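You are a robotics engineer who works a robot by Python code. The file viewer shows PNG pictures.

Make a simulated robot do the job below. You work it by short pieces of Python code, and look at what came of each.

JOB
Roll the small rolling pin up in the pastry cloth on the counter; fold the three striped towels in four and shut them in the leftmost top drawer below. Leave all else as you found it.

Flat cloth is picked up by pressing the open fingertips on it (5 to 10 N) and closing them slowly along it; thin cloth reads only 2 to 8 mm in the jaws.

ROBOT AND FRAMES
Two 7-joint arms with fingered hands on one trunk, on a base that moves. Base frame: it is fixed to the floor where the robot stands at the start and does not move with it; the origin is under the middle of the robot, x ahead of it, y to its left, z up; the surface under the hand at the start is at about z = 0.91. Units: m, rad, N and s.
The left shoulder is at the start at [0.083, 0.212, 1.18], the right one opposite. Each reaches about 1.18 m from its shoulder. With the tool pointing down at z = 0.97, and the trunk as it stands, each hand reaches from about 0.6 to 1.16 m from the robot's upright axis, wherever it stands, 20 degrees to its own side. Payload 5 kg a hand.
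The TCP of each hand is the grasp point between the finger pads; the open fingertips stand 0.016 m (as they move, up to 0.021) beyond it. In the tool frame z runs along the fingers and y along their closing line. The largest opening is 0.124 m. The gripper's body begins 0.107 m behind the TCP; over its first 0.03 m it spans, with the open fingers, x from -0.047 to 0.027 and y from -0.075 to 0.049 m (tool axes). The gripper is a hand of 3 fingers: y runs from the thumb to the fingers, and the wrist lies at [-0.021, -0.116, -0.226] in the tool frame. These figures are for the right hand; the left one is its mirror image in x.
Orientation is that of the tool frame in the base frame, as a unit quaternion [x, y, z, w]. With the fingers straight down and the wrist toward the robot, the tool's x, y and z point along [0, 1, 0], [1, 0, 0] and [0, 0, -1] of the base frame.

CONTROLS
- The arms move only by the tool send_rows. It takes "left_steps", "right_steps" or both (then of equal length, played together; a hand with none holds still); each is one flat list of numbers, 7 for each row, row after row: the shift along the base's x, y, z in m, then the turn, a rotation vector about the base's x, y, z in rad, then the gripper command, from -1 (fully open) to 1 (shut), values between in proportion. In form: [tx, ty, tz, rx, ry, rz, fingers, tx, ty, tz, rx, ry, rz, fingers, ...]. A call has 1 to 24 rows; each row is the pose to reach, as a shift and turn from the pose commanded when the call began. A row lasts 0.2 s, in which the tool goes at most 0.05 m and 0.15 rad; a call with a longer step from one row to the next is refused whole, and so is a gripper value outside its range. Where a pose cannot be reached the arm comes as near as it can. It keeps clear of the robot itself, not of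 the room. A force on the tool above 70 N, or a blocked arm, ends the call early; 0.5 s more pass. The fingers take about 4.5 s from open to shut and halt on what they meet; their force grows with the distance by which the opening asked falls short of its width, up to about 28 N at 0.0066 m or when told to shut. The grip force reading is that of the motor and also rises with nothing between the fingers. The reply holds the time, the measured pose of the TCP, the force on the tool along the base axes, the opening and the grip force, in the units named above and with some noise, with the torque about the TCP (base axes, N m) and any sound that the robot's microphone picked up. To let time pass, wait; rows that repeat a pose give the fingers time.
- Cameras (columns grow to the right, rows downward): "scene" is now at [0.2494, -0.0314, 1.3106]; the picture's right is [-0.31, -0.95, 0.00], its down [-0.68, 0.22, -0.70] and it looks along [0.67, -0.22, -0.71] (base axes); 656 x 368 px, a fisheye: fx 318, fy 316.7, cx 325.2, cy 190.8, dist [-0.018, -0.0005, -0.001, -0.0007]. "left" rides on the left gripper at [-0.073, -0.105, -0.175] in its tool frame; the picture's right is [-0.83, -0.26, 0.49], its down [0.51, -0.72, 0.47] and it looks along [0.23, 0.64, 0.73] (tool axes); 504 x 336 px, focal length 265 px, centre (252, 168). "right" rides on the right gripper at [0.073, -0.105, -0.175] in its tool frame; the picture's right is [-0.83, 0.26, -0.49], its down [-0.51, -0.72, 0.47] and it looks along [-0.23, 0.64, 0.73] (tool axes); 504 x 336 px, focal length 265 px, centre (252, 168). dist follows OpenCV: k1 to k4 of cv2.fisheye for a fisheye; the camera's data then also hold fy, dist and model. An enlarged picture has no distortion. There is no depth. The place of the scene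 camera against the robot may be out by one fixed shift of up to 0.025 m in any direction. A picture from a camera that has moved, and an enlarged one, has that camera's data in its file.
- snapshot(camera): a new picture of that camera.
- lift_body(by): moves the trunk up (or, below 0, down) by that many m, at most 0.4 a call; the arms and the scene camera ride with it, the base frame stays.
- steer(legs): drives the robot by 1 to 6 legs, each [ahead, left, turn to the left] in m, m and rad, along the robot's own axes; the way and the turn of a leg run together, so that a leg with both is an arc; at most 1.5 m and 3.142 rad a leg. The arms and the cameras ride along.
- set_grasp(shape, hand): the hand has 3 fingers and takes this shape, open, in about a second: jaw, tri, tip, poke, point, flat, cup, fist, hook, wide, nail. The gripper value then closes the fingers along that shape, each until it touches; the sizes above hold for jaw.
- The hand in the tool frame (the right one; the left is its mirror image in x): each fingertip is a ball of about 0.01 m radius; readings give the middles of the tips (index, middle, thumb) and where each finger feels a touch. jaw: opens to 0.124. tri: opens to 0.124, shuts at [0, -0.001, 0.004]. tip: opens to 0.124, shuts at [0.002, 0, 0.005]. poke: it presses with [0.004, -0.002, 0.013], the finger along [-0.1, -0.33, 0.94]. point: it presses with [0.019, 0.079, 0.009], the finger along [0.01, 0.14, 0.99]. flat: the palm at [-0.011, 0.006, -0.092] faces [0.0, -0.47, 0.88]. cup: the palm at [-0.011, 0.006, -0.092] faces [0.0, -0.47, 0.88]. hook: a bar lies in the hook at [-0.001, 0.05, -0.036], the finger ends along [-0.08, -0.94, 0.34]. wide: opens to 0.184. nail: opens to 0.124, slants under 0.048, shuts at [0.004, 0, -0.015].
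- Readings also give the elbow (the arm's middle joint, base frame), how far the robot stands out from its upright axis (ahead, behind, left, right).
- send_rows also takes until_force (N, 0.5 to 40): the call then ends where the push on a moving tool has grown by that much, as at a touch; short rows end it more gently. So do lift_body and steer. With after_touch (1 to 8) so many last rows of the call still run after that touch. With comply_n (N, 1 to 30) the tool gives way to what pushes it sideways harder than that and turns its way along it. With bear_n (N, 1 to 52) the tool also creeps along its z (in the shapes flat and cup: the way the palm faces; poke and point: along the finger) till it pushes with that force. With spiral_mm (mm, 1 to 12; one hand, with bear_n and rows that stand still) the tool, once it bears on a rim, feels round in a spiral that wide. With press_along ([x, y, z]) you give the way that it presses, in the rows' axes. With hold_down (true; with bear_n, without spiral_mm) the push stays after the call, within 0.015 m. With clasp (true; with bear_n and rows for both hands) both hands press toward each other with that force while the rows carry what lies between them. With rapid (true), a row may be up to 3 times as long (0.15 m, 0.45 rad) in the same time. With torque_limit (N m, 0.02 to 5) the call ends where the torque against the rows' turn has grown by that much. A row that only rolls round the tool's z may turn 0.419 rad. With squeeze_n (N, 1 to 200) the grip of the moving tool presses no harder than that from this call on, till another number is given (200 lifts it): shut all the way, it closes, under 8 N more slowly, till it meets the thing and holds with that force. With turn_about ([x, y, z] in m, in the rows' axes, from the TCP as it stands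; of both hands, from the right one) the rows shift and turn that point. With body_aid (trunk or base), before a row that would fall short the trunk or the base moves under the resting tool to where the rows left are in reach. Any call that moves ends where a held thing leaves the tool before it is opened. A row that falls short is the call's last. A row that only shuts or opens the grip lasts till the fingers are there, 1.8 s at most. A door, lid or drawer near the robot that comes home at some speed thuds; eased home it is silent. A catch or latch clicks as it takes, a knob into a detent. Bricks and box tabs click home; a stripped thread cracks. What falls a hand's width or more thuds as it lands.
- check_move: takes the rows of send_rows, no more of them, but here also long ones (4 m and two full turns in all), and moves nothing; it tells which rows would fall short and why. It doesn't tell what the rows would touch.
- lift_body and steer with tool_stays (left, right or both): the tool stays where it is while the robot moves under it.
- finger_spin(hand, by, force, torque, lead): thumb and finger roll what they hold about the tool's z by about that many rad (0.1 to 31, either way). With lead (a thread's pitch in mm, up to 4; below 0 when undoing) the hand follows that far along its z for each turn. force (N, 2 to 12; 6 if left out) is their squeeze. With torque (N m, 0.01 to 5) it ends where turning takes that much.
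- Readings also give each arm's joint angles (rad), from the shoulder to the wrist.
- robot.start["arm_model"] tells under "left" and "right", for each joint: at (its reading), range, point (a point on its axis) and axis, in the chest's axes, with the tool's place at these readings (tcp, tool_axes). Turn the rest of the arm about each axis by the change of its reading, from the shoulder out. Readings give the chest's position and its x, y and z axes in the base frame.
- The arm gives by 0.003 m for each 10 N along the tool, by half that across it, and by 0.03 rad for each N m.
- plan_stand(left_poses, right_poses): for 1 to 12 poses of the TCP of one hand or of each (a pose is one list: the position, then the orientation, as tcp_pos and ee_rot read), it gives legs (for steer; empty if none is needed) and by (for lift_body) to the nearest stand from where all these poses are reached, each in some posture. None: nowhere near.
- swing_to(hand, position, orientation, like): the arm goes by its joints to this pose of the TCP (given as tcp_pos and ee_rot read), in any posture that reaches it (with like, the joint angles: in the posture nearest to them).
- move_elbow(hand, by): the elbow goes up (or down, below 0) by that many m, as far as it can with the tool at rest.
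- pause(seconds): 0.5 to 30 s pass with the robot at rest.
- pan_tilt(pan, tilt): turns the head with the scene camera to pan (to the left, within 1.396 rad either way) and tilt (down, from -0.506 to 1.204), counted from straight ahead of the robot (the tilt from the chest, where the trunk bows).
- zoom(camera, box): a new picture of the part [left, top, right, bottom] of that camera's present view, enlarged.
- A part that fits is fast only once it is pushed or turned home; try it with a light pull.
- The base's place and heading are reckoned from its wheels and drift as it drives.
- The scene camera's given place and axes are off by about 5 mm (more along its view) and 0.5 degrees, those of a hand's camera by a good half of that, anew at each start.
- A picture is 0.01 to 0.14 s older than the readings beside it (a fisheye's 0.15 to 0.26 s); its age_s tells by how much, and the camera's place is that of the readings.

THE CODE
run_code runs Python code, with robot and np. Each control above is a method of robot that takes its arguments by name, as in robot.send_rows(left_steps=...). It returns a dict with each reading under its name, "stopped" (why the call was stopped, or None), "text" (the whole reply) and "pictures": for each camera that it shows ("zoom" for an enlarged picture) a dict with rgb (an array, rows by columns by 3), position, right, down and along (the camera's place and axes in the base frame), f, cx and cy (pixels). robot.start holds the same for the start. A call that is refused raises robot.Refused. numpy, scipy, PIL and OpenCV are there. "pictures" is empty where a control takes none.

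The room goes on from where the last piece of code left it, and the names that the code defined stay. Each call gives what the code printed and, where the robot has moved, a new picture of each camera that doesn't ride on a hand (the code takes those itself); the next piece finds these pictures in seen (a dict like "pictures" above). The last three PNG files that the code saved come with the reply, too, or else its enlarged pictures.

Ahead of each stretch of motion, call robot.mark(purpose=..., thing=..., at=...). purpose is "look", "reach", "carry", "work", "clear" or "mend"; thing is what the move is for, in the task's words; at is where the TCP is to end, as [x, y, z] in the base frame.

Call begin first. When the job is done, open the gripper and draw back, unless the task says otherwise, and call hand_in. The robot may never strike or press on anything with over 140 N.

Request:
begin()

```text
The code runs in /workdir/runs/start0.
time: 0.0
left_tcp_pos: [0.812, 0.1682, 1.1088]
left_ee_rot: [0.708, 0.706, 0.0, 0.001]
left_force: [0.0, 0.0, 0.0]
left_moment: [0.0, 0.0, 0.0]
left_gripper_width: 0.1239
left_finger_force: 0.1
left_shape: jaw
left_fingertips: [[-0.0084, 0.0712, 0.0041], [0.0154, 0.0712, 0.005], [-0.0004, -0.072, 0.0022]]
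left_joint angles: [1.876, 0.689, -0.899, 1.789, 0.944, -1.703, 0.824]
left_elbow: [0.464, 0.4938, 1.1098]
right_tcp_pos: [0.6168, -0.5565, 1.0909]
right_ee_rot: [0.704, 0.71, -0.003, -0.001]
right_force: [0.0, 0.0, 0.0]
right_moment: [0.0, 0.0, 0.0]
right_gripper_width: 0.1237
right_finger_force: 0.0
right_shape: jaw
right_fingertips: [[0.0099, 0.0709, 0.0036], [-0.0159, 0.0721, 0.0052], [-0.0008, -0.0724, 0.0024]]
right_joint angles: [0.492, 1.45, 0.456, 1.958, 1.395, -1.382, 0.33]
right_elbow: [0.1129, -0.6889, 1.137]
trunk travel left (down, up): [-0.374, 0.189]
robot x, y, heading: [-0.0007, 0.0013, 0.001]
stands out: [0.91, 0.28, 0.59, 0.77]
chest position: [0.0655, 0.0, 1.1905]
chest axes: [[0.8549, 0.0, -0.5189], [0.0, 1.0, 0.0], [0.5189, 0.0, 0.8549]]
head pan, tilt: [-0.316, 0.794]
at 0 s; pictures: scene
```

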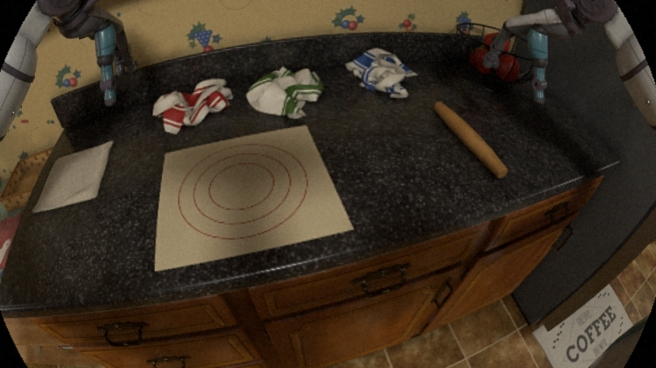

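```python
import numpy as np, cv2
from PIL import Image
print(robot.start.keys())
for k,v in robot.start.items():
    if k not in ('pictures','text'): print(k,v)
p=robot.start['pictures']['scene']
print({k:v for k,v in p.items() if k!='rgb'})
Image.fromarray(p['rgb']).resize((1968,1104),Image.LANCZOS).save('s0.png')
l=robot.snapshot(camera='left'); r=robot.snapshot(camera='right')
print(l.keys())
Image.fromarray(l['pictures']['left']['rgb']).resize((1008,672),Image.LANCZOS).save('l0.png')
Image.fromarray(r['pictures']['right']['rgb']).resize((1008,672),Image.LANCZOS).save('r0.png')
print({k:v for k,v in l['pictures']['left'].items() if k!='rgb'})
```

```text
dict_keys(['stopped', 'text', 'time', 'left_tcp_pos', 'left_ee_rot', 'left_force', 'left_moment', 'left_gripper_width', 'left_finger_force', 'left_shape', 'left_fingertips', 'left_joint angles', 'left_elbow', 'right_tcp_pos', 'right_ee_rot', 'right_force', 'right_moment', 'right_gripper_width', 'right_finger_force', 'right_shape', 'right_fingertips', 'right_joint angles', 'right_elbow', 'trunk travel left (down, up)', 'robot x, y, heading', 'stands out', 'chest position', 'chest axes', 'head pan, tilt', 'pictures', 'arm_model'])
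stopped None
time 0.0
left_tcp_pos [0.812, 0.1682, 1.1088]
left_ee_rot [0.708, 0.706, 0.0, 0.001]
left_force [0.0, 0.0, 0.0]
left_moment [0.0, 0.0, 0.0]
left_gripper_width 0.1239
left_finger_force 0.1
left_shape jaw
left_fingertips [[-0.0084, 0.0712, 0.0041], [0.0154, 0.0712, 0.005], [-0.0004, -0.072, 0.0022]]
left_joint angles [1.876, 0.689, -0.899, 1.789, 0.944, -1.703, 0.824]
left_elbow [0.464, 0.4938, 1.1098]
right_tcp_pos [0.6168, -0.5565, 1.0909]
right_ee_rot [0.704, 0.71, -0.003, -0.001]
right_force [0.0, 0.0, 0.0]
right_moment [0.0, 0.0, 0.0]
right_gripper_width 0.1237
right_finger_force 0.0
right_shape jaw
right_fingertips [[0.0099, 0.0709, 0.0036], [-0.0159, 0.0721, 0.0052], [-0.0008, -0.0724, 0.0024]]
right_joint angles [0.492, 1.45, 0.456, 1.958, 1.395, -1.382, 0.33]
right_elbow [0.1129, -0.6889, 1.137]
trunk travel left (down, up) [-0.374, 0.189]
robot x, y, heading [-0.0007, 0.0013, 0.001]
stands out [0.91, 0.28, 0.59, 0.77]
chest position [0.0655, 0.0, 1.1905]
chest axes [[0.8549, 0.0, -0.5189], [0.0, 1.0, 0.0], [0.5189, 0.0, 0.8549]]
head pan, tilt [-0.316, 0.794]
arm_model {'left': {'at': [1.8764, 0.68888, -0.89972, 1.78844, 0.94457, -1.70396, 0.8238], 'range': [[-1.15192, 2.96706], [-0.40143, 2.56563], [-2.56563, 2.56563], [0.03491, 2.51327], [-2.86234, 2.86234], [-2.00713, 2.00713], [-3.00197, 3.00197]], 'point': [[0.02, 0.1279, 0.0], [0.02, 0.2117, 0.0], [0.1256, 0.303, 0.0333], [0.3825, 0.4941, 0.1378], [0.4278, 0.4089, 0.2471], [0.4644, 0.1904, 0.4498], [0.5155, 0.1902, 0.4295]], 'axis': [[0.0, -1.0, 0.0], [-0.3008, 0.0, 0.9537], [-0.7362, -0.6357, -0.2322], [0.6126, -0.4801, -0.6279], [-0.1219, 0.7275, -0.6751], [-0.2737, -0.6785, -0.6817], [-0.9294, 0.0042, 0.3689]], 'slides': [False, False, False, False, False, False, False], 'tcp': [0.6805, 0.1681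, 0.3175], 'tool_axes': [[0.0044, 1.0, -0.0003], [0.854, -0.0036, 0.5203], [0.5203, -0.0025, -0.854]]}, 'right': {'at': [0.49288, 1.45037, 0.45501, 1.95774, 1.39417, -1.38248, 0.32987], 'range': [[-1.15192, 2.96706], [-0.40143, 2.56563], [-2.56563, 2.56563], [0.03491, 2.51327], [-2.86234, 2.86234], [-2.00713, 2.00713], [-3.00197, 3.00197]], 'point': [[0.02, -0.128, 0.0], [0.02, -0.2117, 0.0], [0.0281, -0.3542, -0.0152], [0.0682, -0.6886, -0.0216], [0.1515, -0.6763, 0.0974], [0.3077, -0.5784, 0.3345], [0.3587, -0.5782, 0.3139]], 'axis': [[0.0, -1.0, 0.0], [-0.881, 0.0, -0.4732], [0.0568, -0.9928, -0.1058], [-0.8092, -0.1079, 0.5776], [0.5201, 0.3258, 0.7895], [0.1269, -0.9436, 0.3058], [0.927, 0.0032, -0.3749]], 'slides': [False, False, False, False, False, False, False], 'tcp': [0.5229, -0.5566, 0.2007], 'tool_axes': [[-0.0058, 1.0, -0.0059], [0.8573, 0.008, 0.5147], [0.5147, -0.002, -0.8573]]}}
{'position': array([ 0.2494, -0.0314,  1.3106]), 'right': array([-0.3102, -0.9507,  0.    ]), 'down': array([-0.6777,  0.2211, -0.7013]), 'along': array([ 0.6667, -0.2176, -0.7129]), 'f': 318.0, 'cx': 325.2, 'cy': 190.8, 'fy': 316.7, 'dist': array([-0.018 , -0.0005, -0.001 , -0.0007]), 'model': 'fisheye', 'age_s': 0.227}
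dict_keys(['stopped', 'text', 'taken', 'pictures'])
{'position': array([0.7074, 0.0949, 1.2833]), 'right': array([-0.2645, -0.8298, -0.4913]), 'down': array([-0.7182,  0.5096, -0.474 ]), 'along': array([ 0.6437,  0.2275, -0.7307]), 'f': 265.2, 'cx': 252.0, 'cy': 168.0, 'age_s': 0.04}
at 0 s; pictures: s0.png, l0.png, r0.png
```

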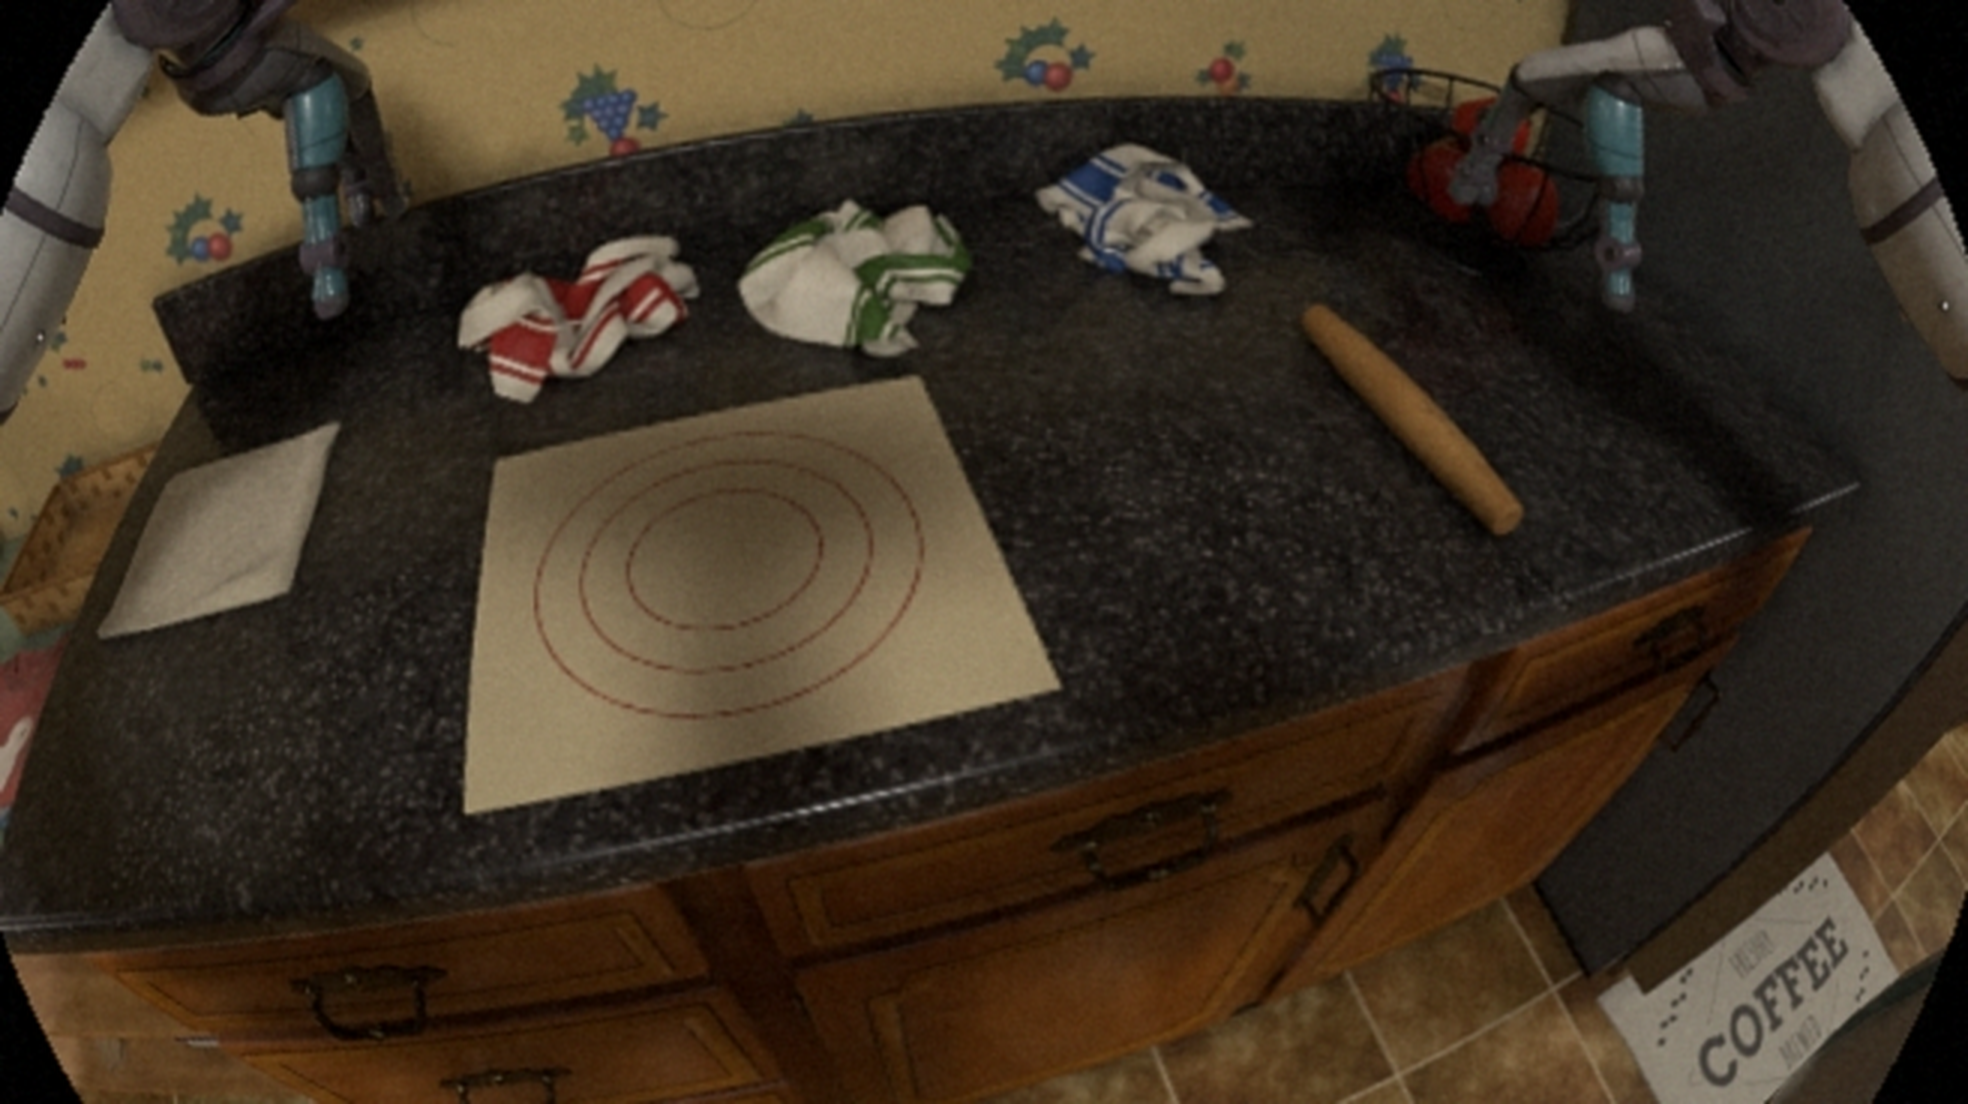

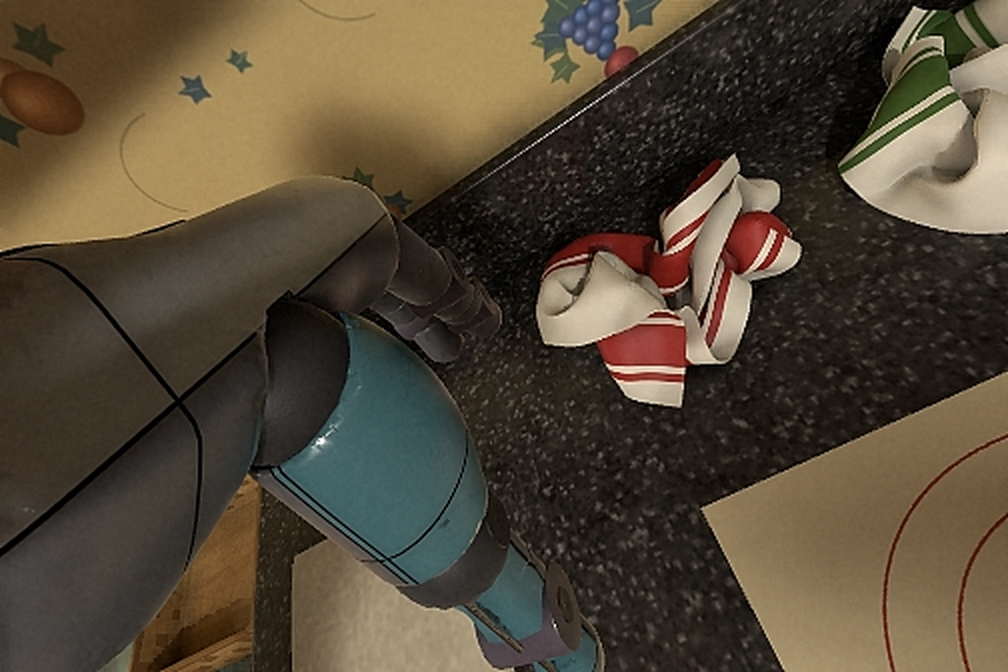

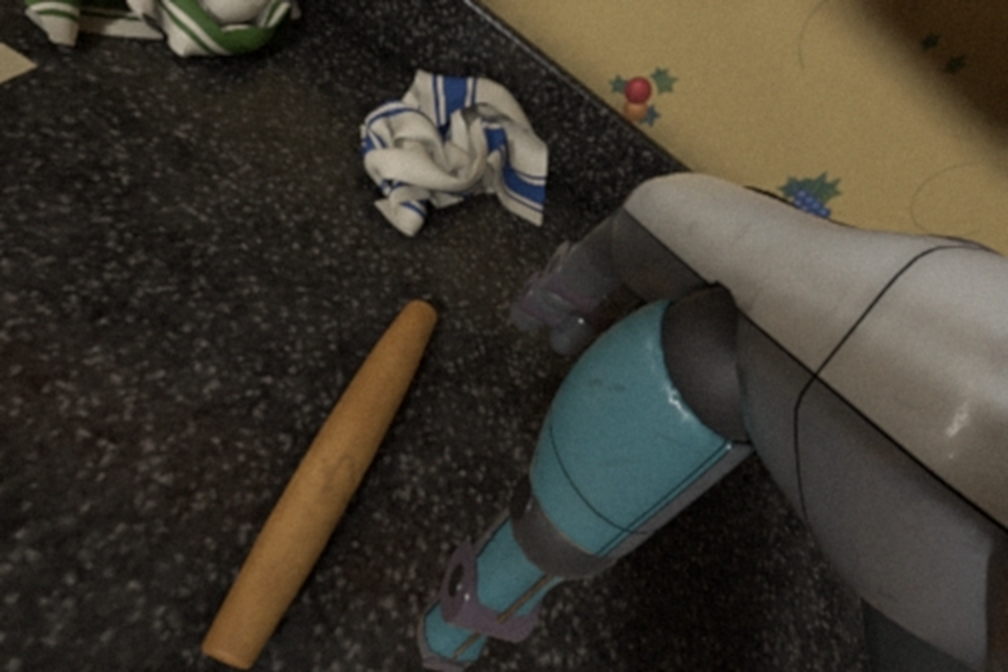

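```python
import numpy as np, cv2
from PIL import Image, ImageDraw
from scipy.spatial.transform import Rotation as Rot, Slerp
np.set_printoptions(precision=4,suppress=True,linewidth=160)
def ray(p,u,v):
    x=(u-p['cx'])/p['f']; y=(v-p['cy'])/p.get('fy',p['f'])
    if p.get('model')=='fisheye':
        rd=np.hypot(x,y); th=rd; k=p['dist']
        for _ in range(20):
            th=rd/(1+k[0]*th**2+k[1]*th**4+k[2]*th**6+k[3]*th**8)
        s=np.sin(th)/max(rd,1e-9)
        d=np.array([x*s,y*s,np.cos(th)])
    else: d=np.array([x,y,1.0])
    w=d[0]*np.array(p['right'])+d[1]*np.array(p['down'])+d[2]*np.array(p['along'])
    return w/np.linalg.norm(w)
def hit(p,u,v,z=0.91,ax=2):
    d=ray(p,u,v); o=np.array(p['position']); return o+d*(z-o[ax])/d[ax]
def proj(p,P):
    P=np.asarray(P,float)-np.array(p['position'])
    X=P@np.array(p['right']);Y=P@np.array(p['down']);Z=P@np.array(p['along'])
    if p.get('model')=='fisheye':
        r=np.hypot(X,Y); th=np.arctan2(r,Z); k=p['dist']
        td=th*(1+k[0]*th**2+k[1]*th**4+k[2]*th**6+k[3]*th**8)
        s=td/np.maximum(r,1e-9); x=X*s;y=Y*s
    else:
        Zs=np.where(Z>1e-3,Z,1e-3); x=X/Zs;y=Y/Zs
    return np.stack([x*p['f']+p['cx'],y*p.get('fy',p['f'])+p['cy']],-1)
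def tri(*obs):
    A=np.zeros((3,3));b=np.zeros(3)
    for p,u,v in obs:
        d=ray(p,u,v);M=np.eye(3)-np.outer(d,d);A+=M;b+=M@np.array(p['position'])
    X=np.linalg.solve(A,b)
    res=[np.linalg.norm(np.cross(X-np.array(p['position']),ray(p,u,v))) for p,u,v in obs]
    return X,np.array(res)
def ortho(p,x0,x1,y0,y1,z=0.91,s=1000,grid=0.05,name=None,gain=1.0):
    xs=np.arange(x1,x0,-1/s); ys=np.arange(y1,y0,-1/s)
    X,Y=np.meshgrid(xs,ys,indexing='ij')
    uv=proj(p,np.stack([X,Y,np.full_like(X,z)],-1)).astype(np.float32)
    im=cv2.remap(p['rgb'],uv[...,0],uv[...,1],cv2.INTER_CUBIC)
    im=np.clip(255*(im/255.)**(1/gain),0,255).astype(np.uint8)
    I=Image.fromarray(im)
    if grid:
        d=ImageDraw.Draw(I,'RGBA')
        for x in np.arange(np.ceil(x0/grid)*grid,x1,grid):
            r=(x1-x)*s; d.line([0,r,I.width,r],fill=(0,255,255,70)); d.text((2,r-11),'%.2f'%x,fill=(0,255,255,255))
        for y in np.arange(np.ceil(y0/grid)*grid,y1,grid):
            c=(y1-y)*s; d.line([c,0,c,I.height],fill=(0,255,255,70)); d.text((c+2,2),'%.2f'%y,fill=(0,255,255,255))
    if name: I.save(name)
    return I
def save(p,name,k=2,gain=1.0):
    im=np.clip(255*(p['rgb']/255.)**(1/gain),0,255).astype(np.uint8)
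    I=Image.fromarray(im); I=I.resize((int(I.width*k),int(I.height*k)),Image.LANCZOS); I.save(name); return I
def snap(c): return robot.snapshot(camera=c)['pictures'][c]
def zoom(c,box): return robot.zoom(camera=c,box=[int(b) for b in box])['pictures']['zoom']
S0=robot.start['pictures']['scene']; L0=l['pictures']['left']; R0=r['pictures']['right']
ortho(S0,0.35,1.15,-0.9,0.6,name='o.png',gain=1.4)
print(tri((S0,497/3-.33,462/3-.33),(L0,700/2-.25,508/2-.25)))
print(tri((S0,920/3-.33,376/3-.33),(R0,38/2-.25,66/2-.25)))
z=zoom('scene',[140,40,430,150]); print({k:(v if k!='rgb' else v.shape) for k,v in z.items()})
save(z,'z.png',2)
```

```text
(array([0.8068, 0.1303, 0.9383]), array([0.0077, 0.0077]))
(array([ 0.8211, -0.179 ,  0.909 ]), array([0.0104, 0.0104]))
{'position': array([ 0.2494, -0.0314,  1.3106]), 'right': array([-0.3102, -0.9507,  0.    ]), 'down': array([-0.6777,  0.2211, -0.7013]), 'along': array([ 0.6667, -0.2176, -0.7129]), 'f': 590.4, 'cx': 434.5, 'cy': 544.1, 'age_s': 0.227, 'rgb': (656, 656, 3)}
at 0 s; pictures: o.png, z.png
```

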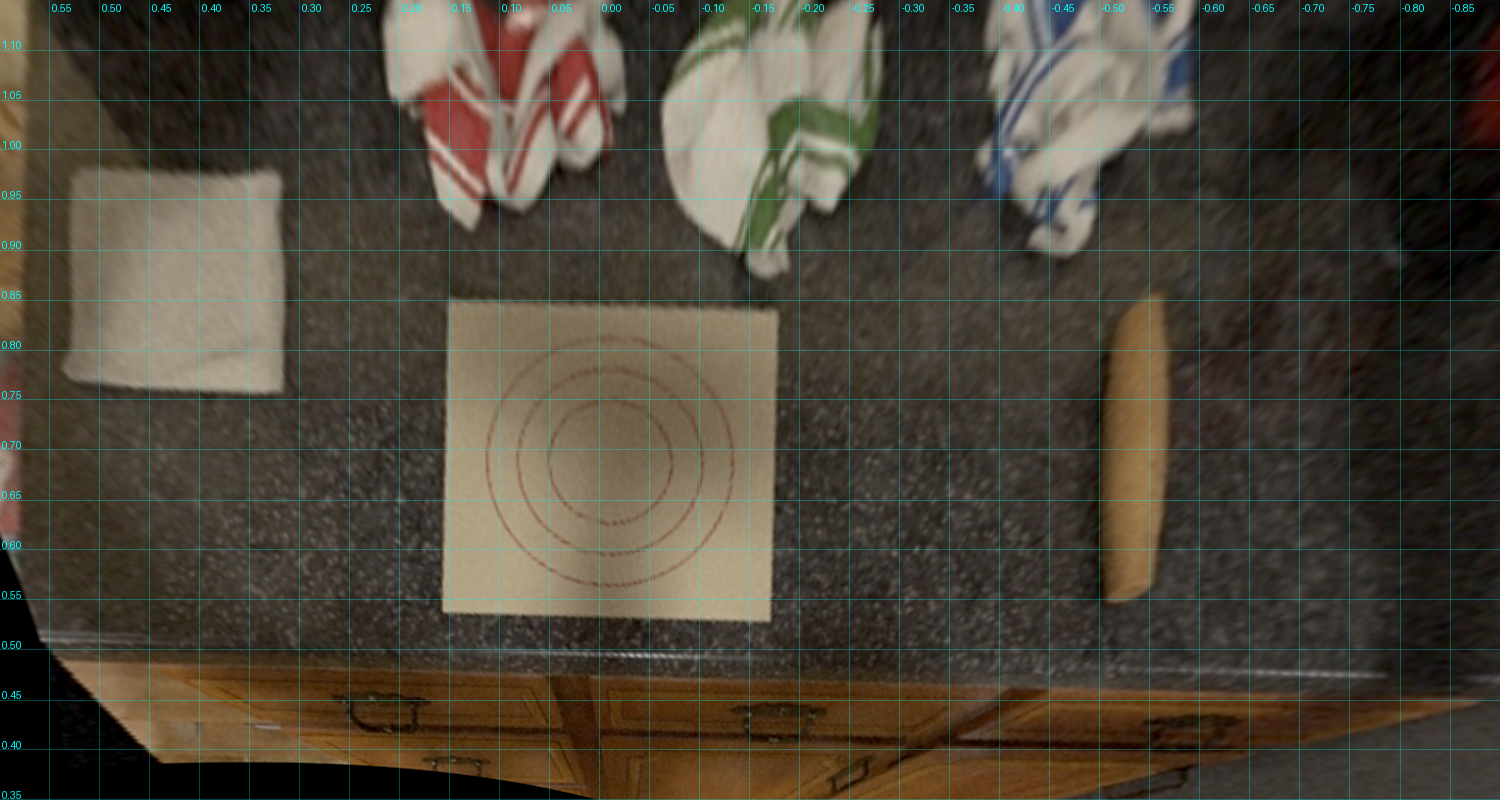

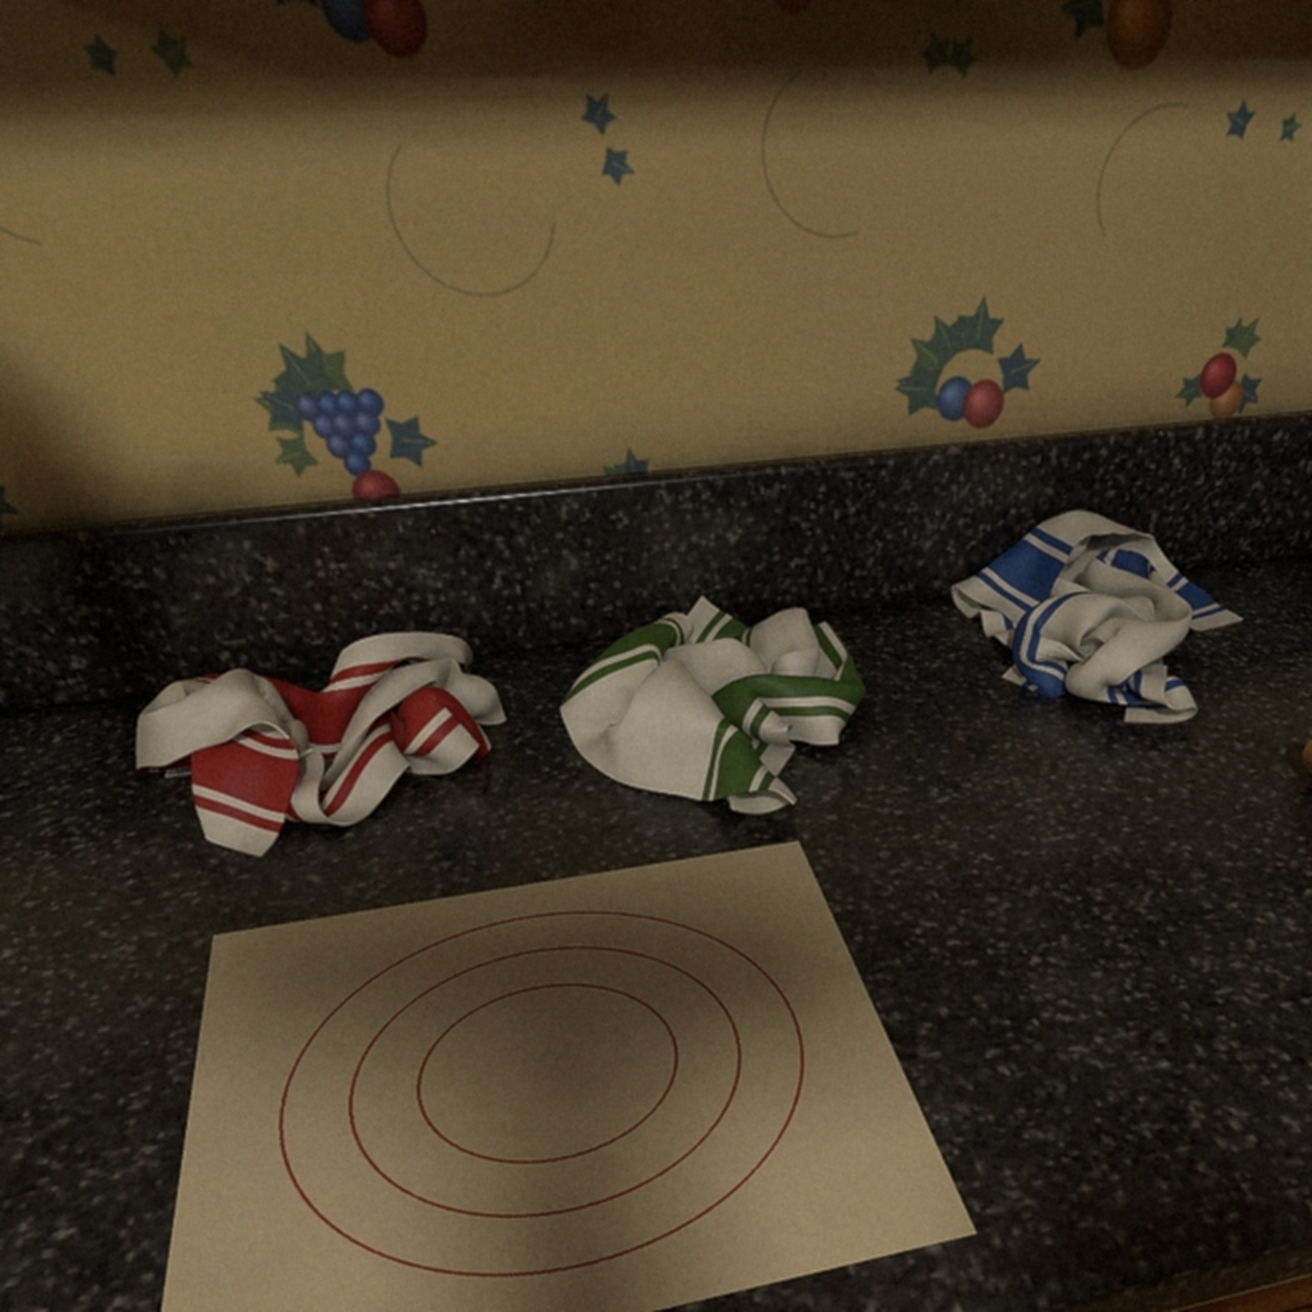

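```python
ZS={}
ZS['a']=zoom('scene',[70,60,150,140]); ZS['b']=zoom('scene',[500,40,580,120])
save(ZS['a'],'za.png',1.5,1.3); save(ZS['b'],'zb.png',1.5,1.3)
robot.mark(purpose='look',thing='room above the counter and the drawers',at=[0.812,0.168,1.109])
r=robot.pan_tilt(pan=0.1,tilt=0.15)
print(r['text'])
S1=snap('scene'); save(S1,'s1.png',2.5,1.3)
```

```text
time: 1.4
left_tcp_pos: [0.812, 0.1682, 1.1088]
left_ee_rot: [0.708, 0.706, 0.0, 0.001]
left_force: [0.1, 0.0, 0.0]
left_moment: [0.0, 0.02, 0.0]
left_gripper_width: 0.1239
left_finger_force: 0.1
left_shape: jaw
left_fingertips: [[-0.0084, 0.0712, 0.0041], [0.0154, 0.0712, 0.005], [-0.0004, -0.072, 0.0022]]
left_joint angles: [1.876, 0.689, -0.899, 1.789, 0.944, -1.703, 0.824]
left_elbow: [0.464, 0.4938, 1.1098]
right_tcp_pos: [0.6168, -0.5565, 1.091]
right_ee_rot: [0.704, 0.71, -0.003, -0.001]
right_force: [0.0, -0.1, 0.1]
right_moment: [0.01, 0.0, 0.01]
right_gripper_width: 0.1237
right_finger_force: 0.1
right_shape: jaw
right_fingertips: [[0.0099, 0.0709, 0.0036], [-0.0159, 0.0721, 0.0052], [-0.0008, -0.0724, 0.0024]]
right_joint angles: [0.492, 1.45, 0.456, 1.958, 1.395, -1.382, 0.33]
right_elbow: [0.1129, -0.6889, 1.137]
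trunk travel left (down, up): [-0.374, 0.189]
robot x, y, heading: [-0.0007, 0.0013, 0.001]
stands out: [0.91, 0.28, 0.59, 0.77]
chest position: [0.0655, 0.0, 1.1905]
chest axes: [[0.8549, 0.0, -0.5188], [0.0, 1.0, 0.0], [0.5188, 0.0, 0.8549]]
head pan, tilt: [0.098, 0.152]
at 1 s; pictures: scene, za.png, zb.png, s1.png
```

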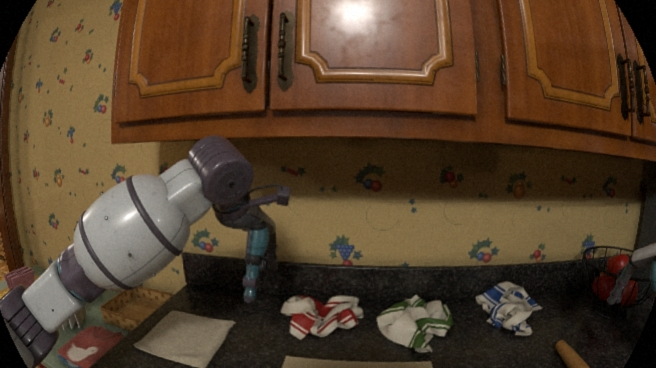

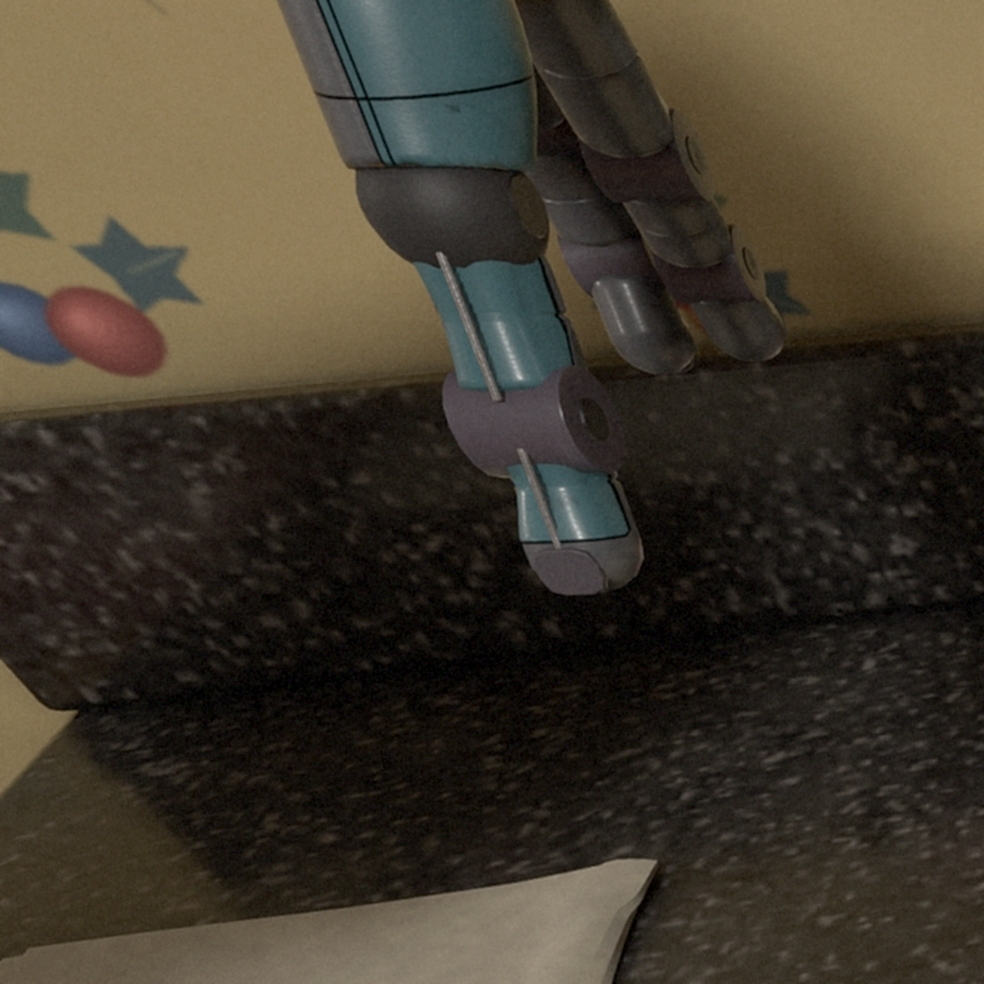

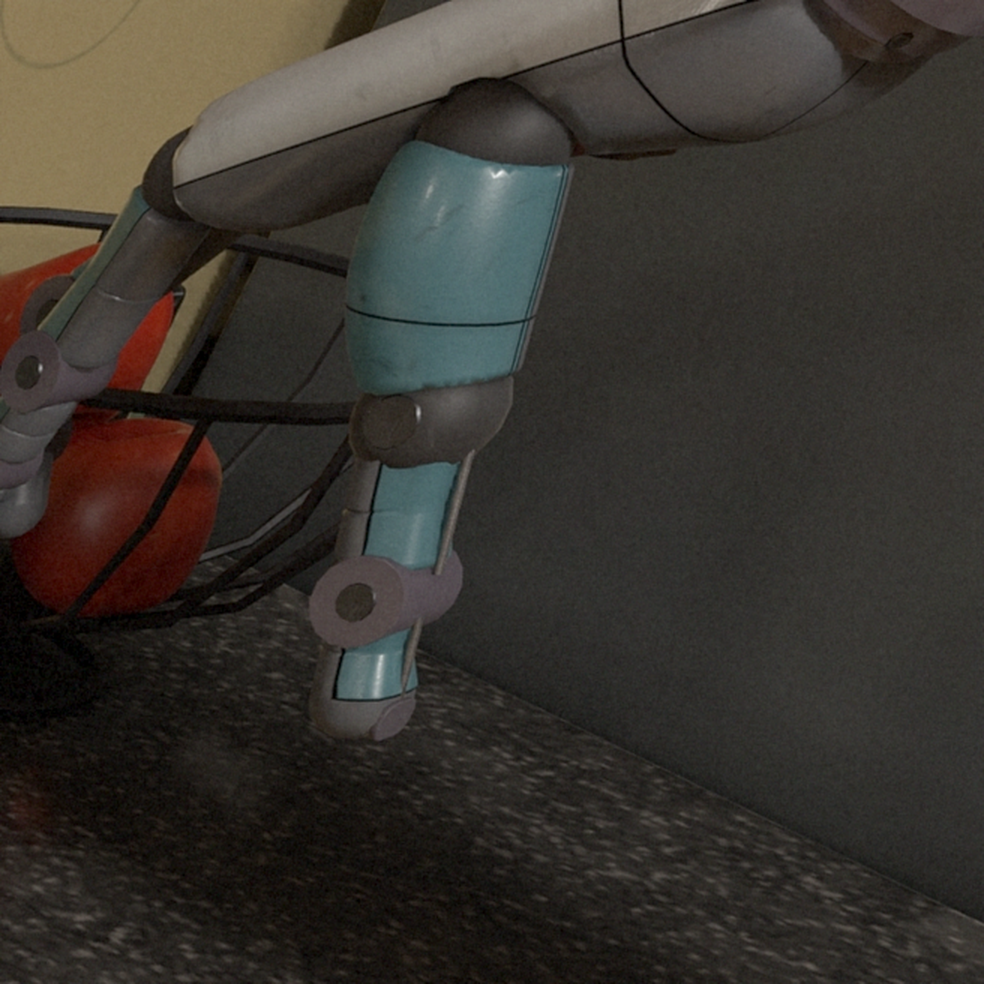

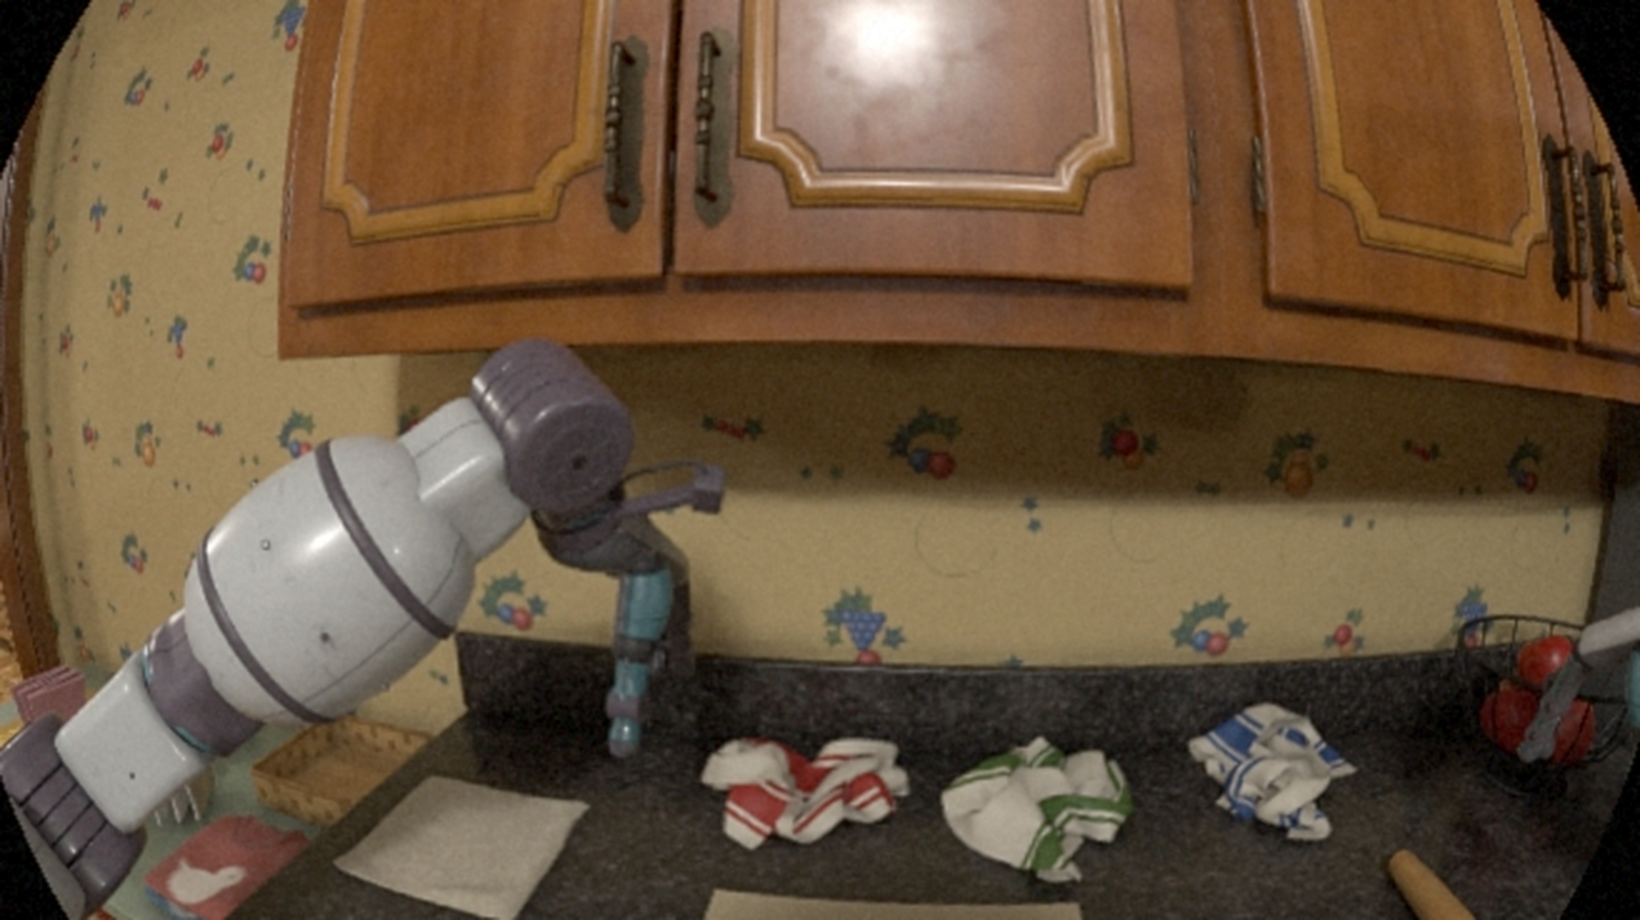

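```python
print({k:v for k,v in S1.items() if k!='rgb'})
ZS['cab']=zoom('scene',[90,40,290,240]); save(ZS['cab'],'za.png',1.5,1.3)
r=robot.pan_tilt(pan=0.12,tilt=0.85)
S2=snap('scene'); save(S2,'s2.png',2.5,1.4)
print({k:v for k,v in S2.items() if k!='rgb'})
ortho(S2,0.3,1.2,-0.7,0.8,name='o.png',gain=1.4)
```

```text
{'position': array([0.2739, 0.0117, 1.3843]), 'right': array([ 0.0971, -0.9953,  0.    ]), 'down': array([-0.1509, -0.0147, -0.9884]), 'along': array([ 0.9838,  0.096 , -0.1516]), 'f': 318.0, 'cx': 325.2, 'cy': 190.8, 'fy': 316.7, 'dist': array([-0.018 , -0.0005, -0.001 , -0.0007]), 'model': 'fisheye', 'age_s': 0.223}
{'position': array([0.2497, 0.0116, 1.3049]), 'right': array([ 0.1199, -0.9928,  0.    ]), 'down': array([-0.7466, -0.0902, -0.6591]), 'along': array([ 0.6544,  0.079 , -0.752 ]), 'f': 318.0, 'cx': 325.2, 'cy': 190.8, 'fy': 316.7, 'dist': array([-0.018 , -0.0005, -0.001 , -0.0007]), 'model': 'fisheye', 'age_s': 0.225}
at 3 s; pictures: scene, za.png, s2.png, o.png
```

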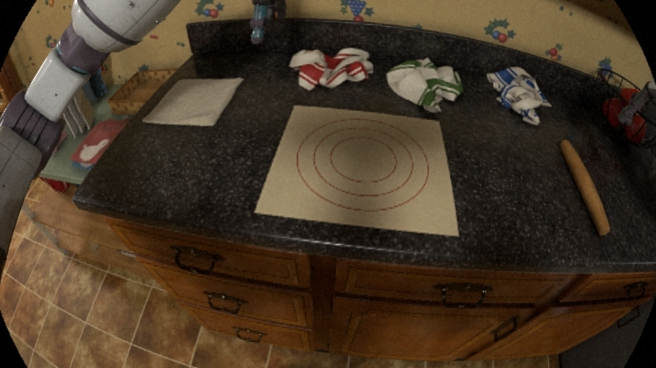

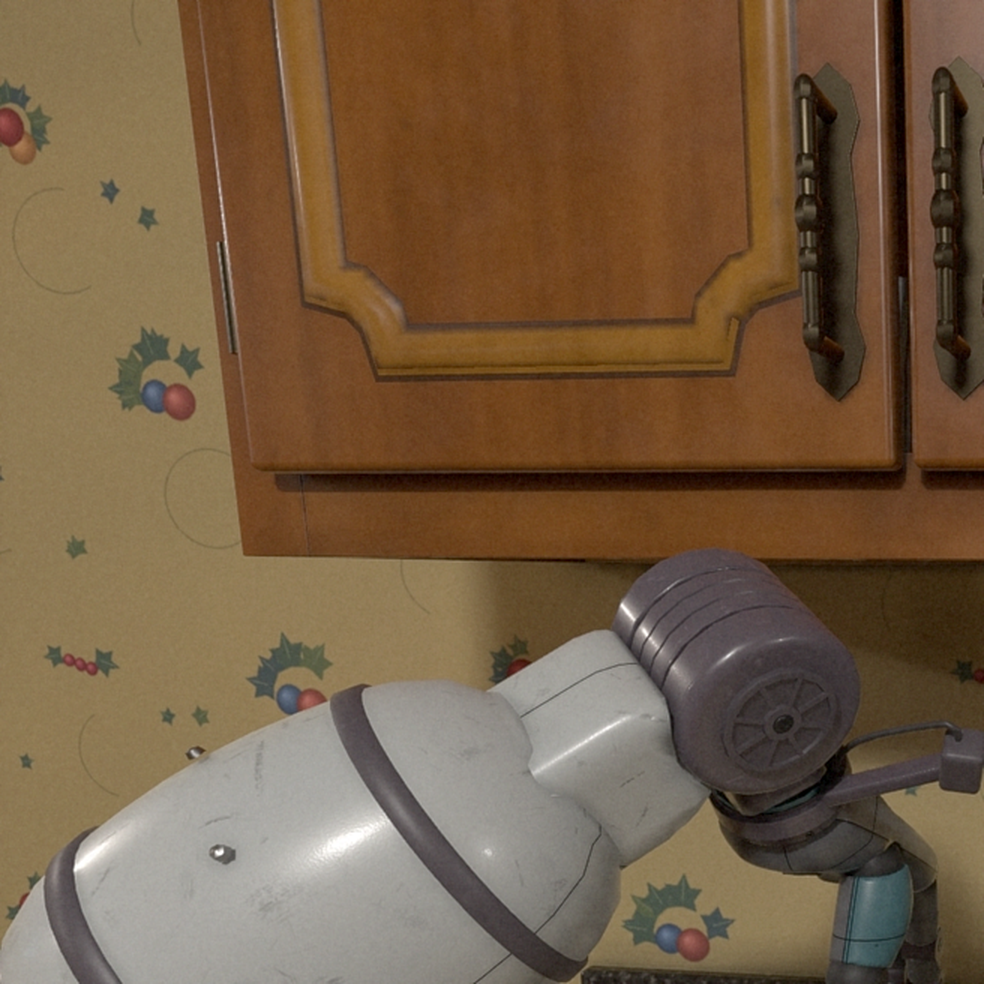

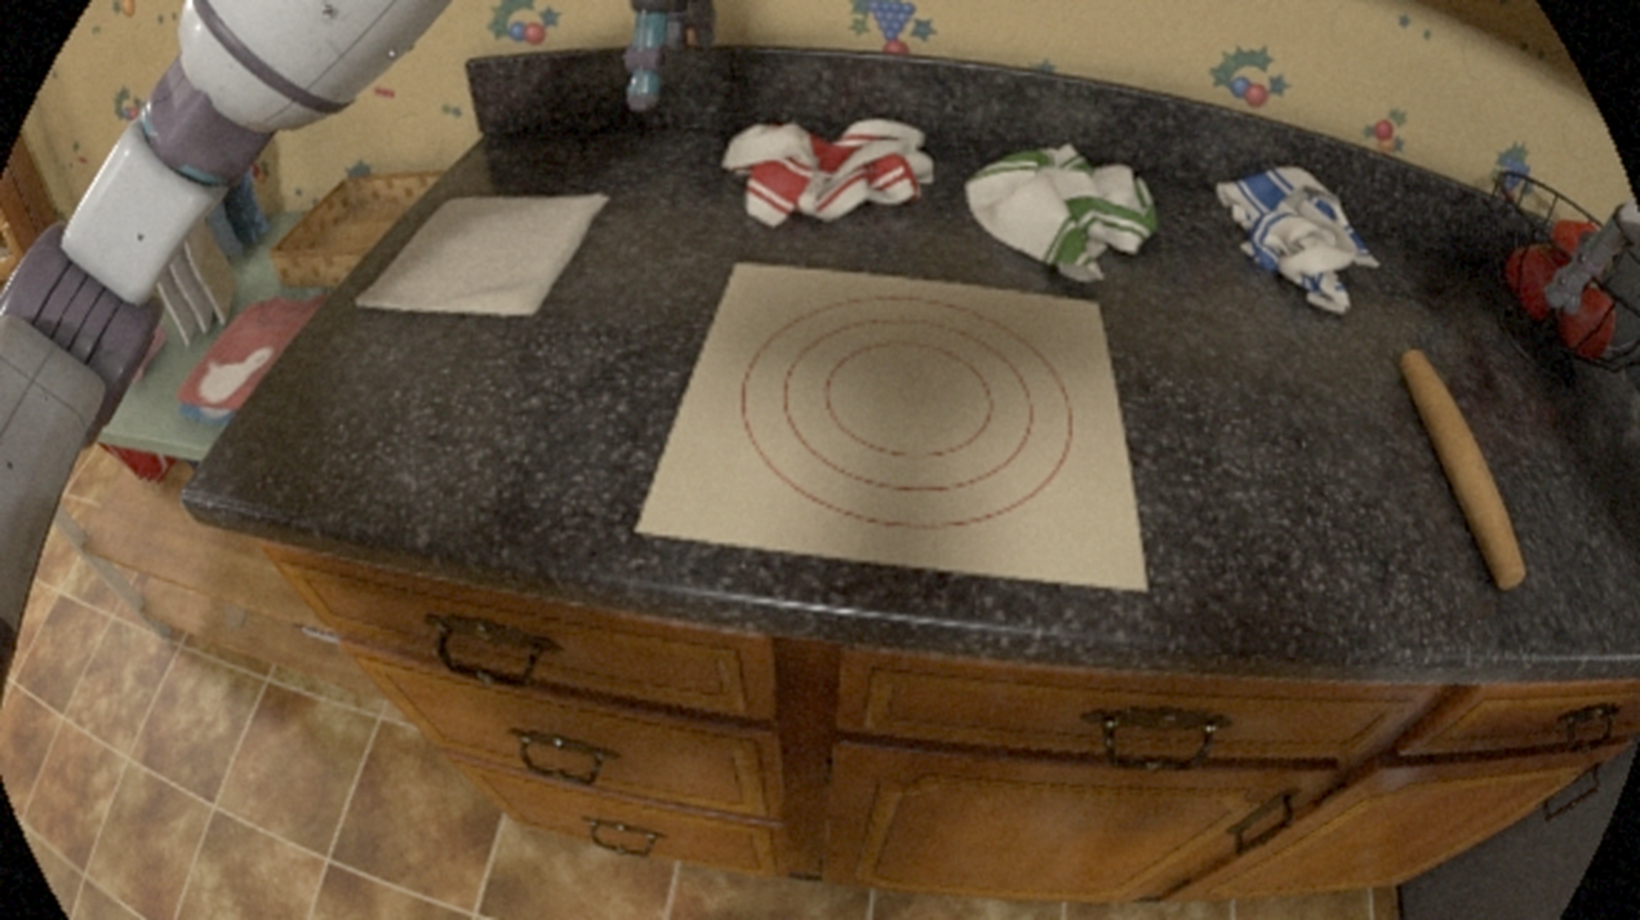

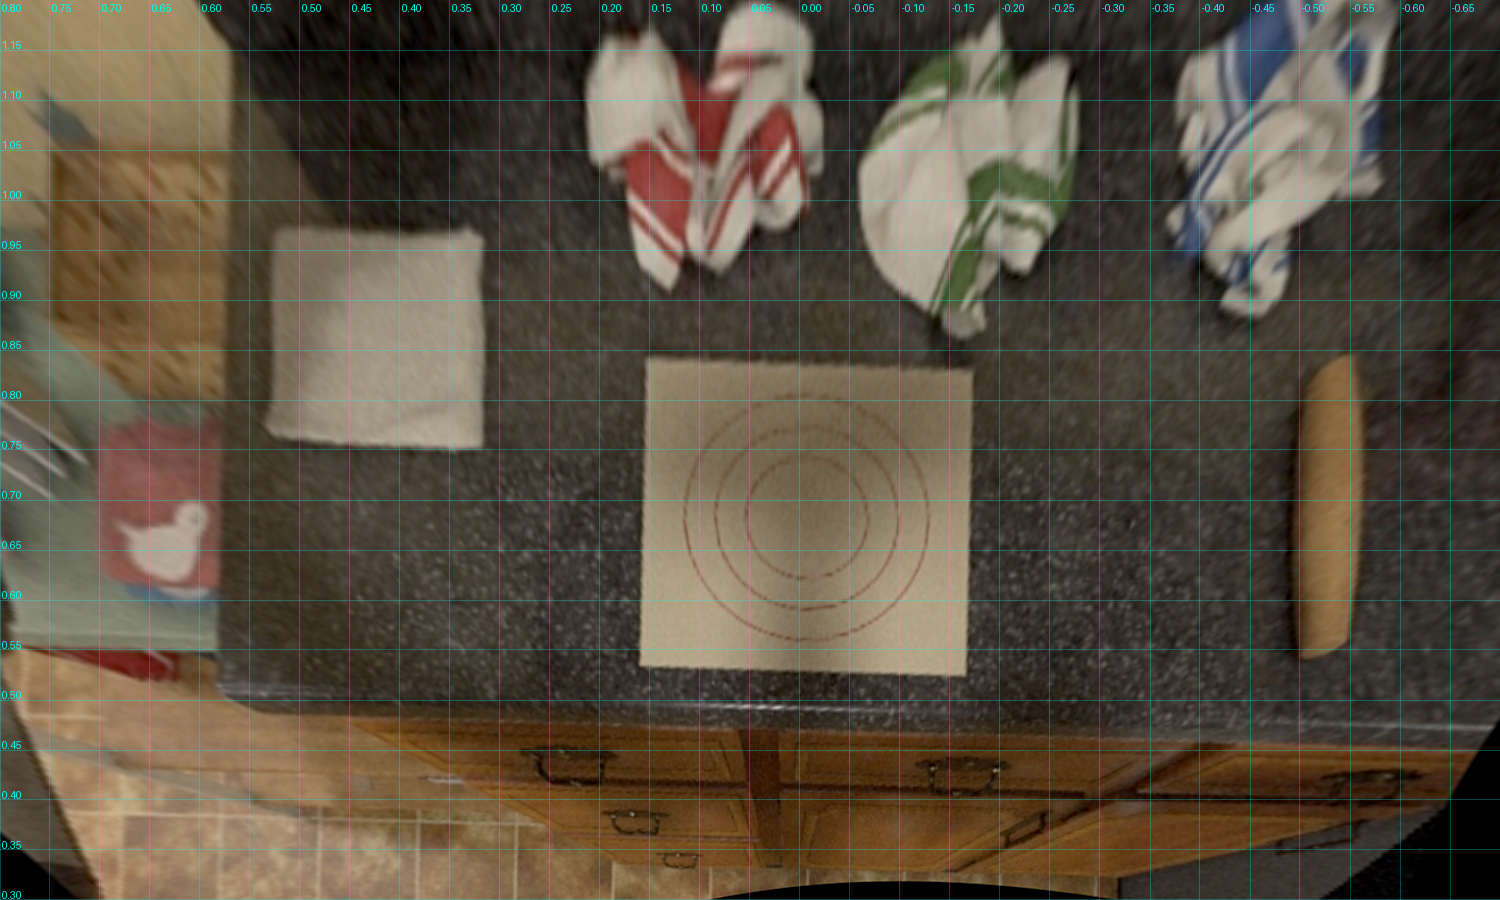

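```python
ZL=[zoom('left',b) for b in ([330,170,504,336],[250,0,420,170],[250,60,420,230])]
ZR=[zoom('right',b) for b in ([0,0,170,170],[80,140,260,320],[240,0,420,180])]
ZS2=[zoom('scene',b) for b in ([240,80,380,220],[350,100,490,240],[280,0,400,100],[470,10,600,140],[530,120,640,240],[130,200,270,330])]
def sheet(ps,name,k=1.0,gain=1.3,cols=3):
    ims=[np.clip(255*(p['rgb']/255.)**(1/gain),0,255).astype(np.uint8) for p in ps]
    h=int(max(i.shape[0] for i in ims)*k); w=int(max(i.shape[1] for i in ims)*k)
    rows=(len(ims)+cols-1)//cols
    I=Image.new('RGB',(w*min(cols,len(ims)),h*rows))
    for n,i in enumerate(ims):
        J=Image.fromarray(i); J=J.resize((int(J.width*k),int(J.height*k)),Image.LANCZOS); I.paste(J,((n%cols)*w,(n//cols)*h))
    I.save(name); print(name,'cell',w,h)
sheet(ZL+ZR,'a.png'); sheet(ZS2,'b.png')
```

```text
a.png cell 504 336
b.png cell 656 656
at 3 s; pictures: a.png, b.png
```

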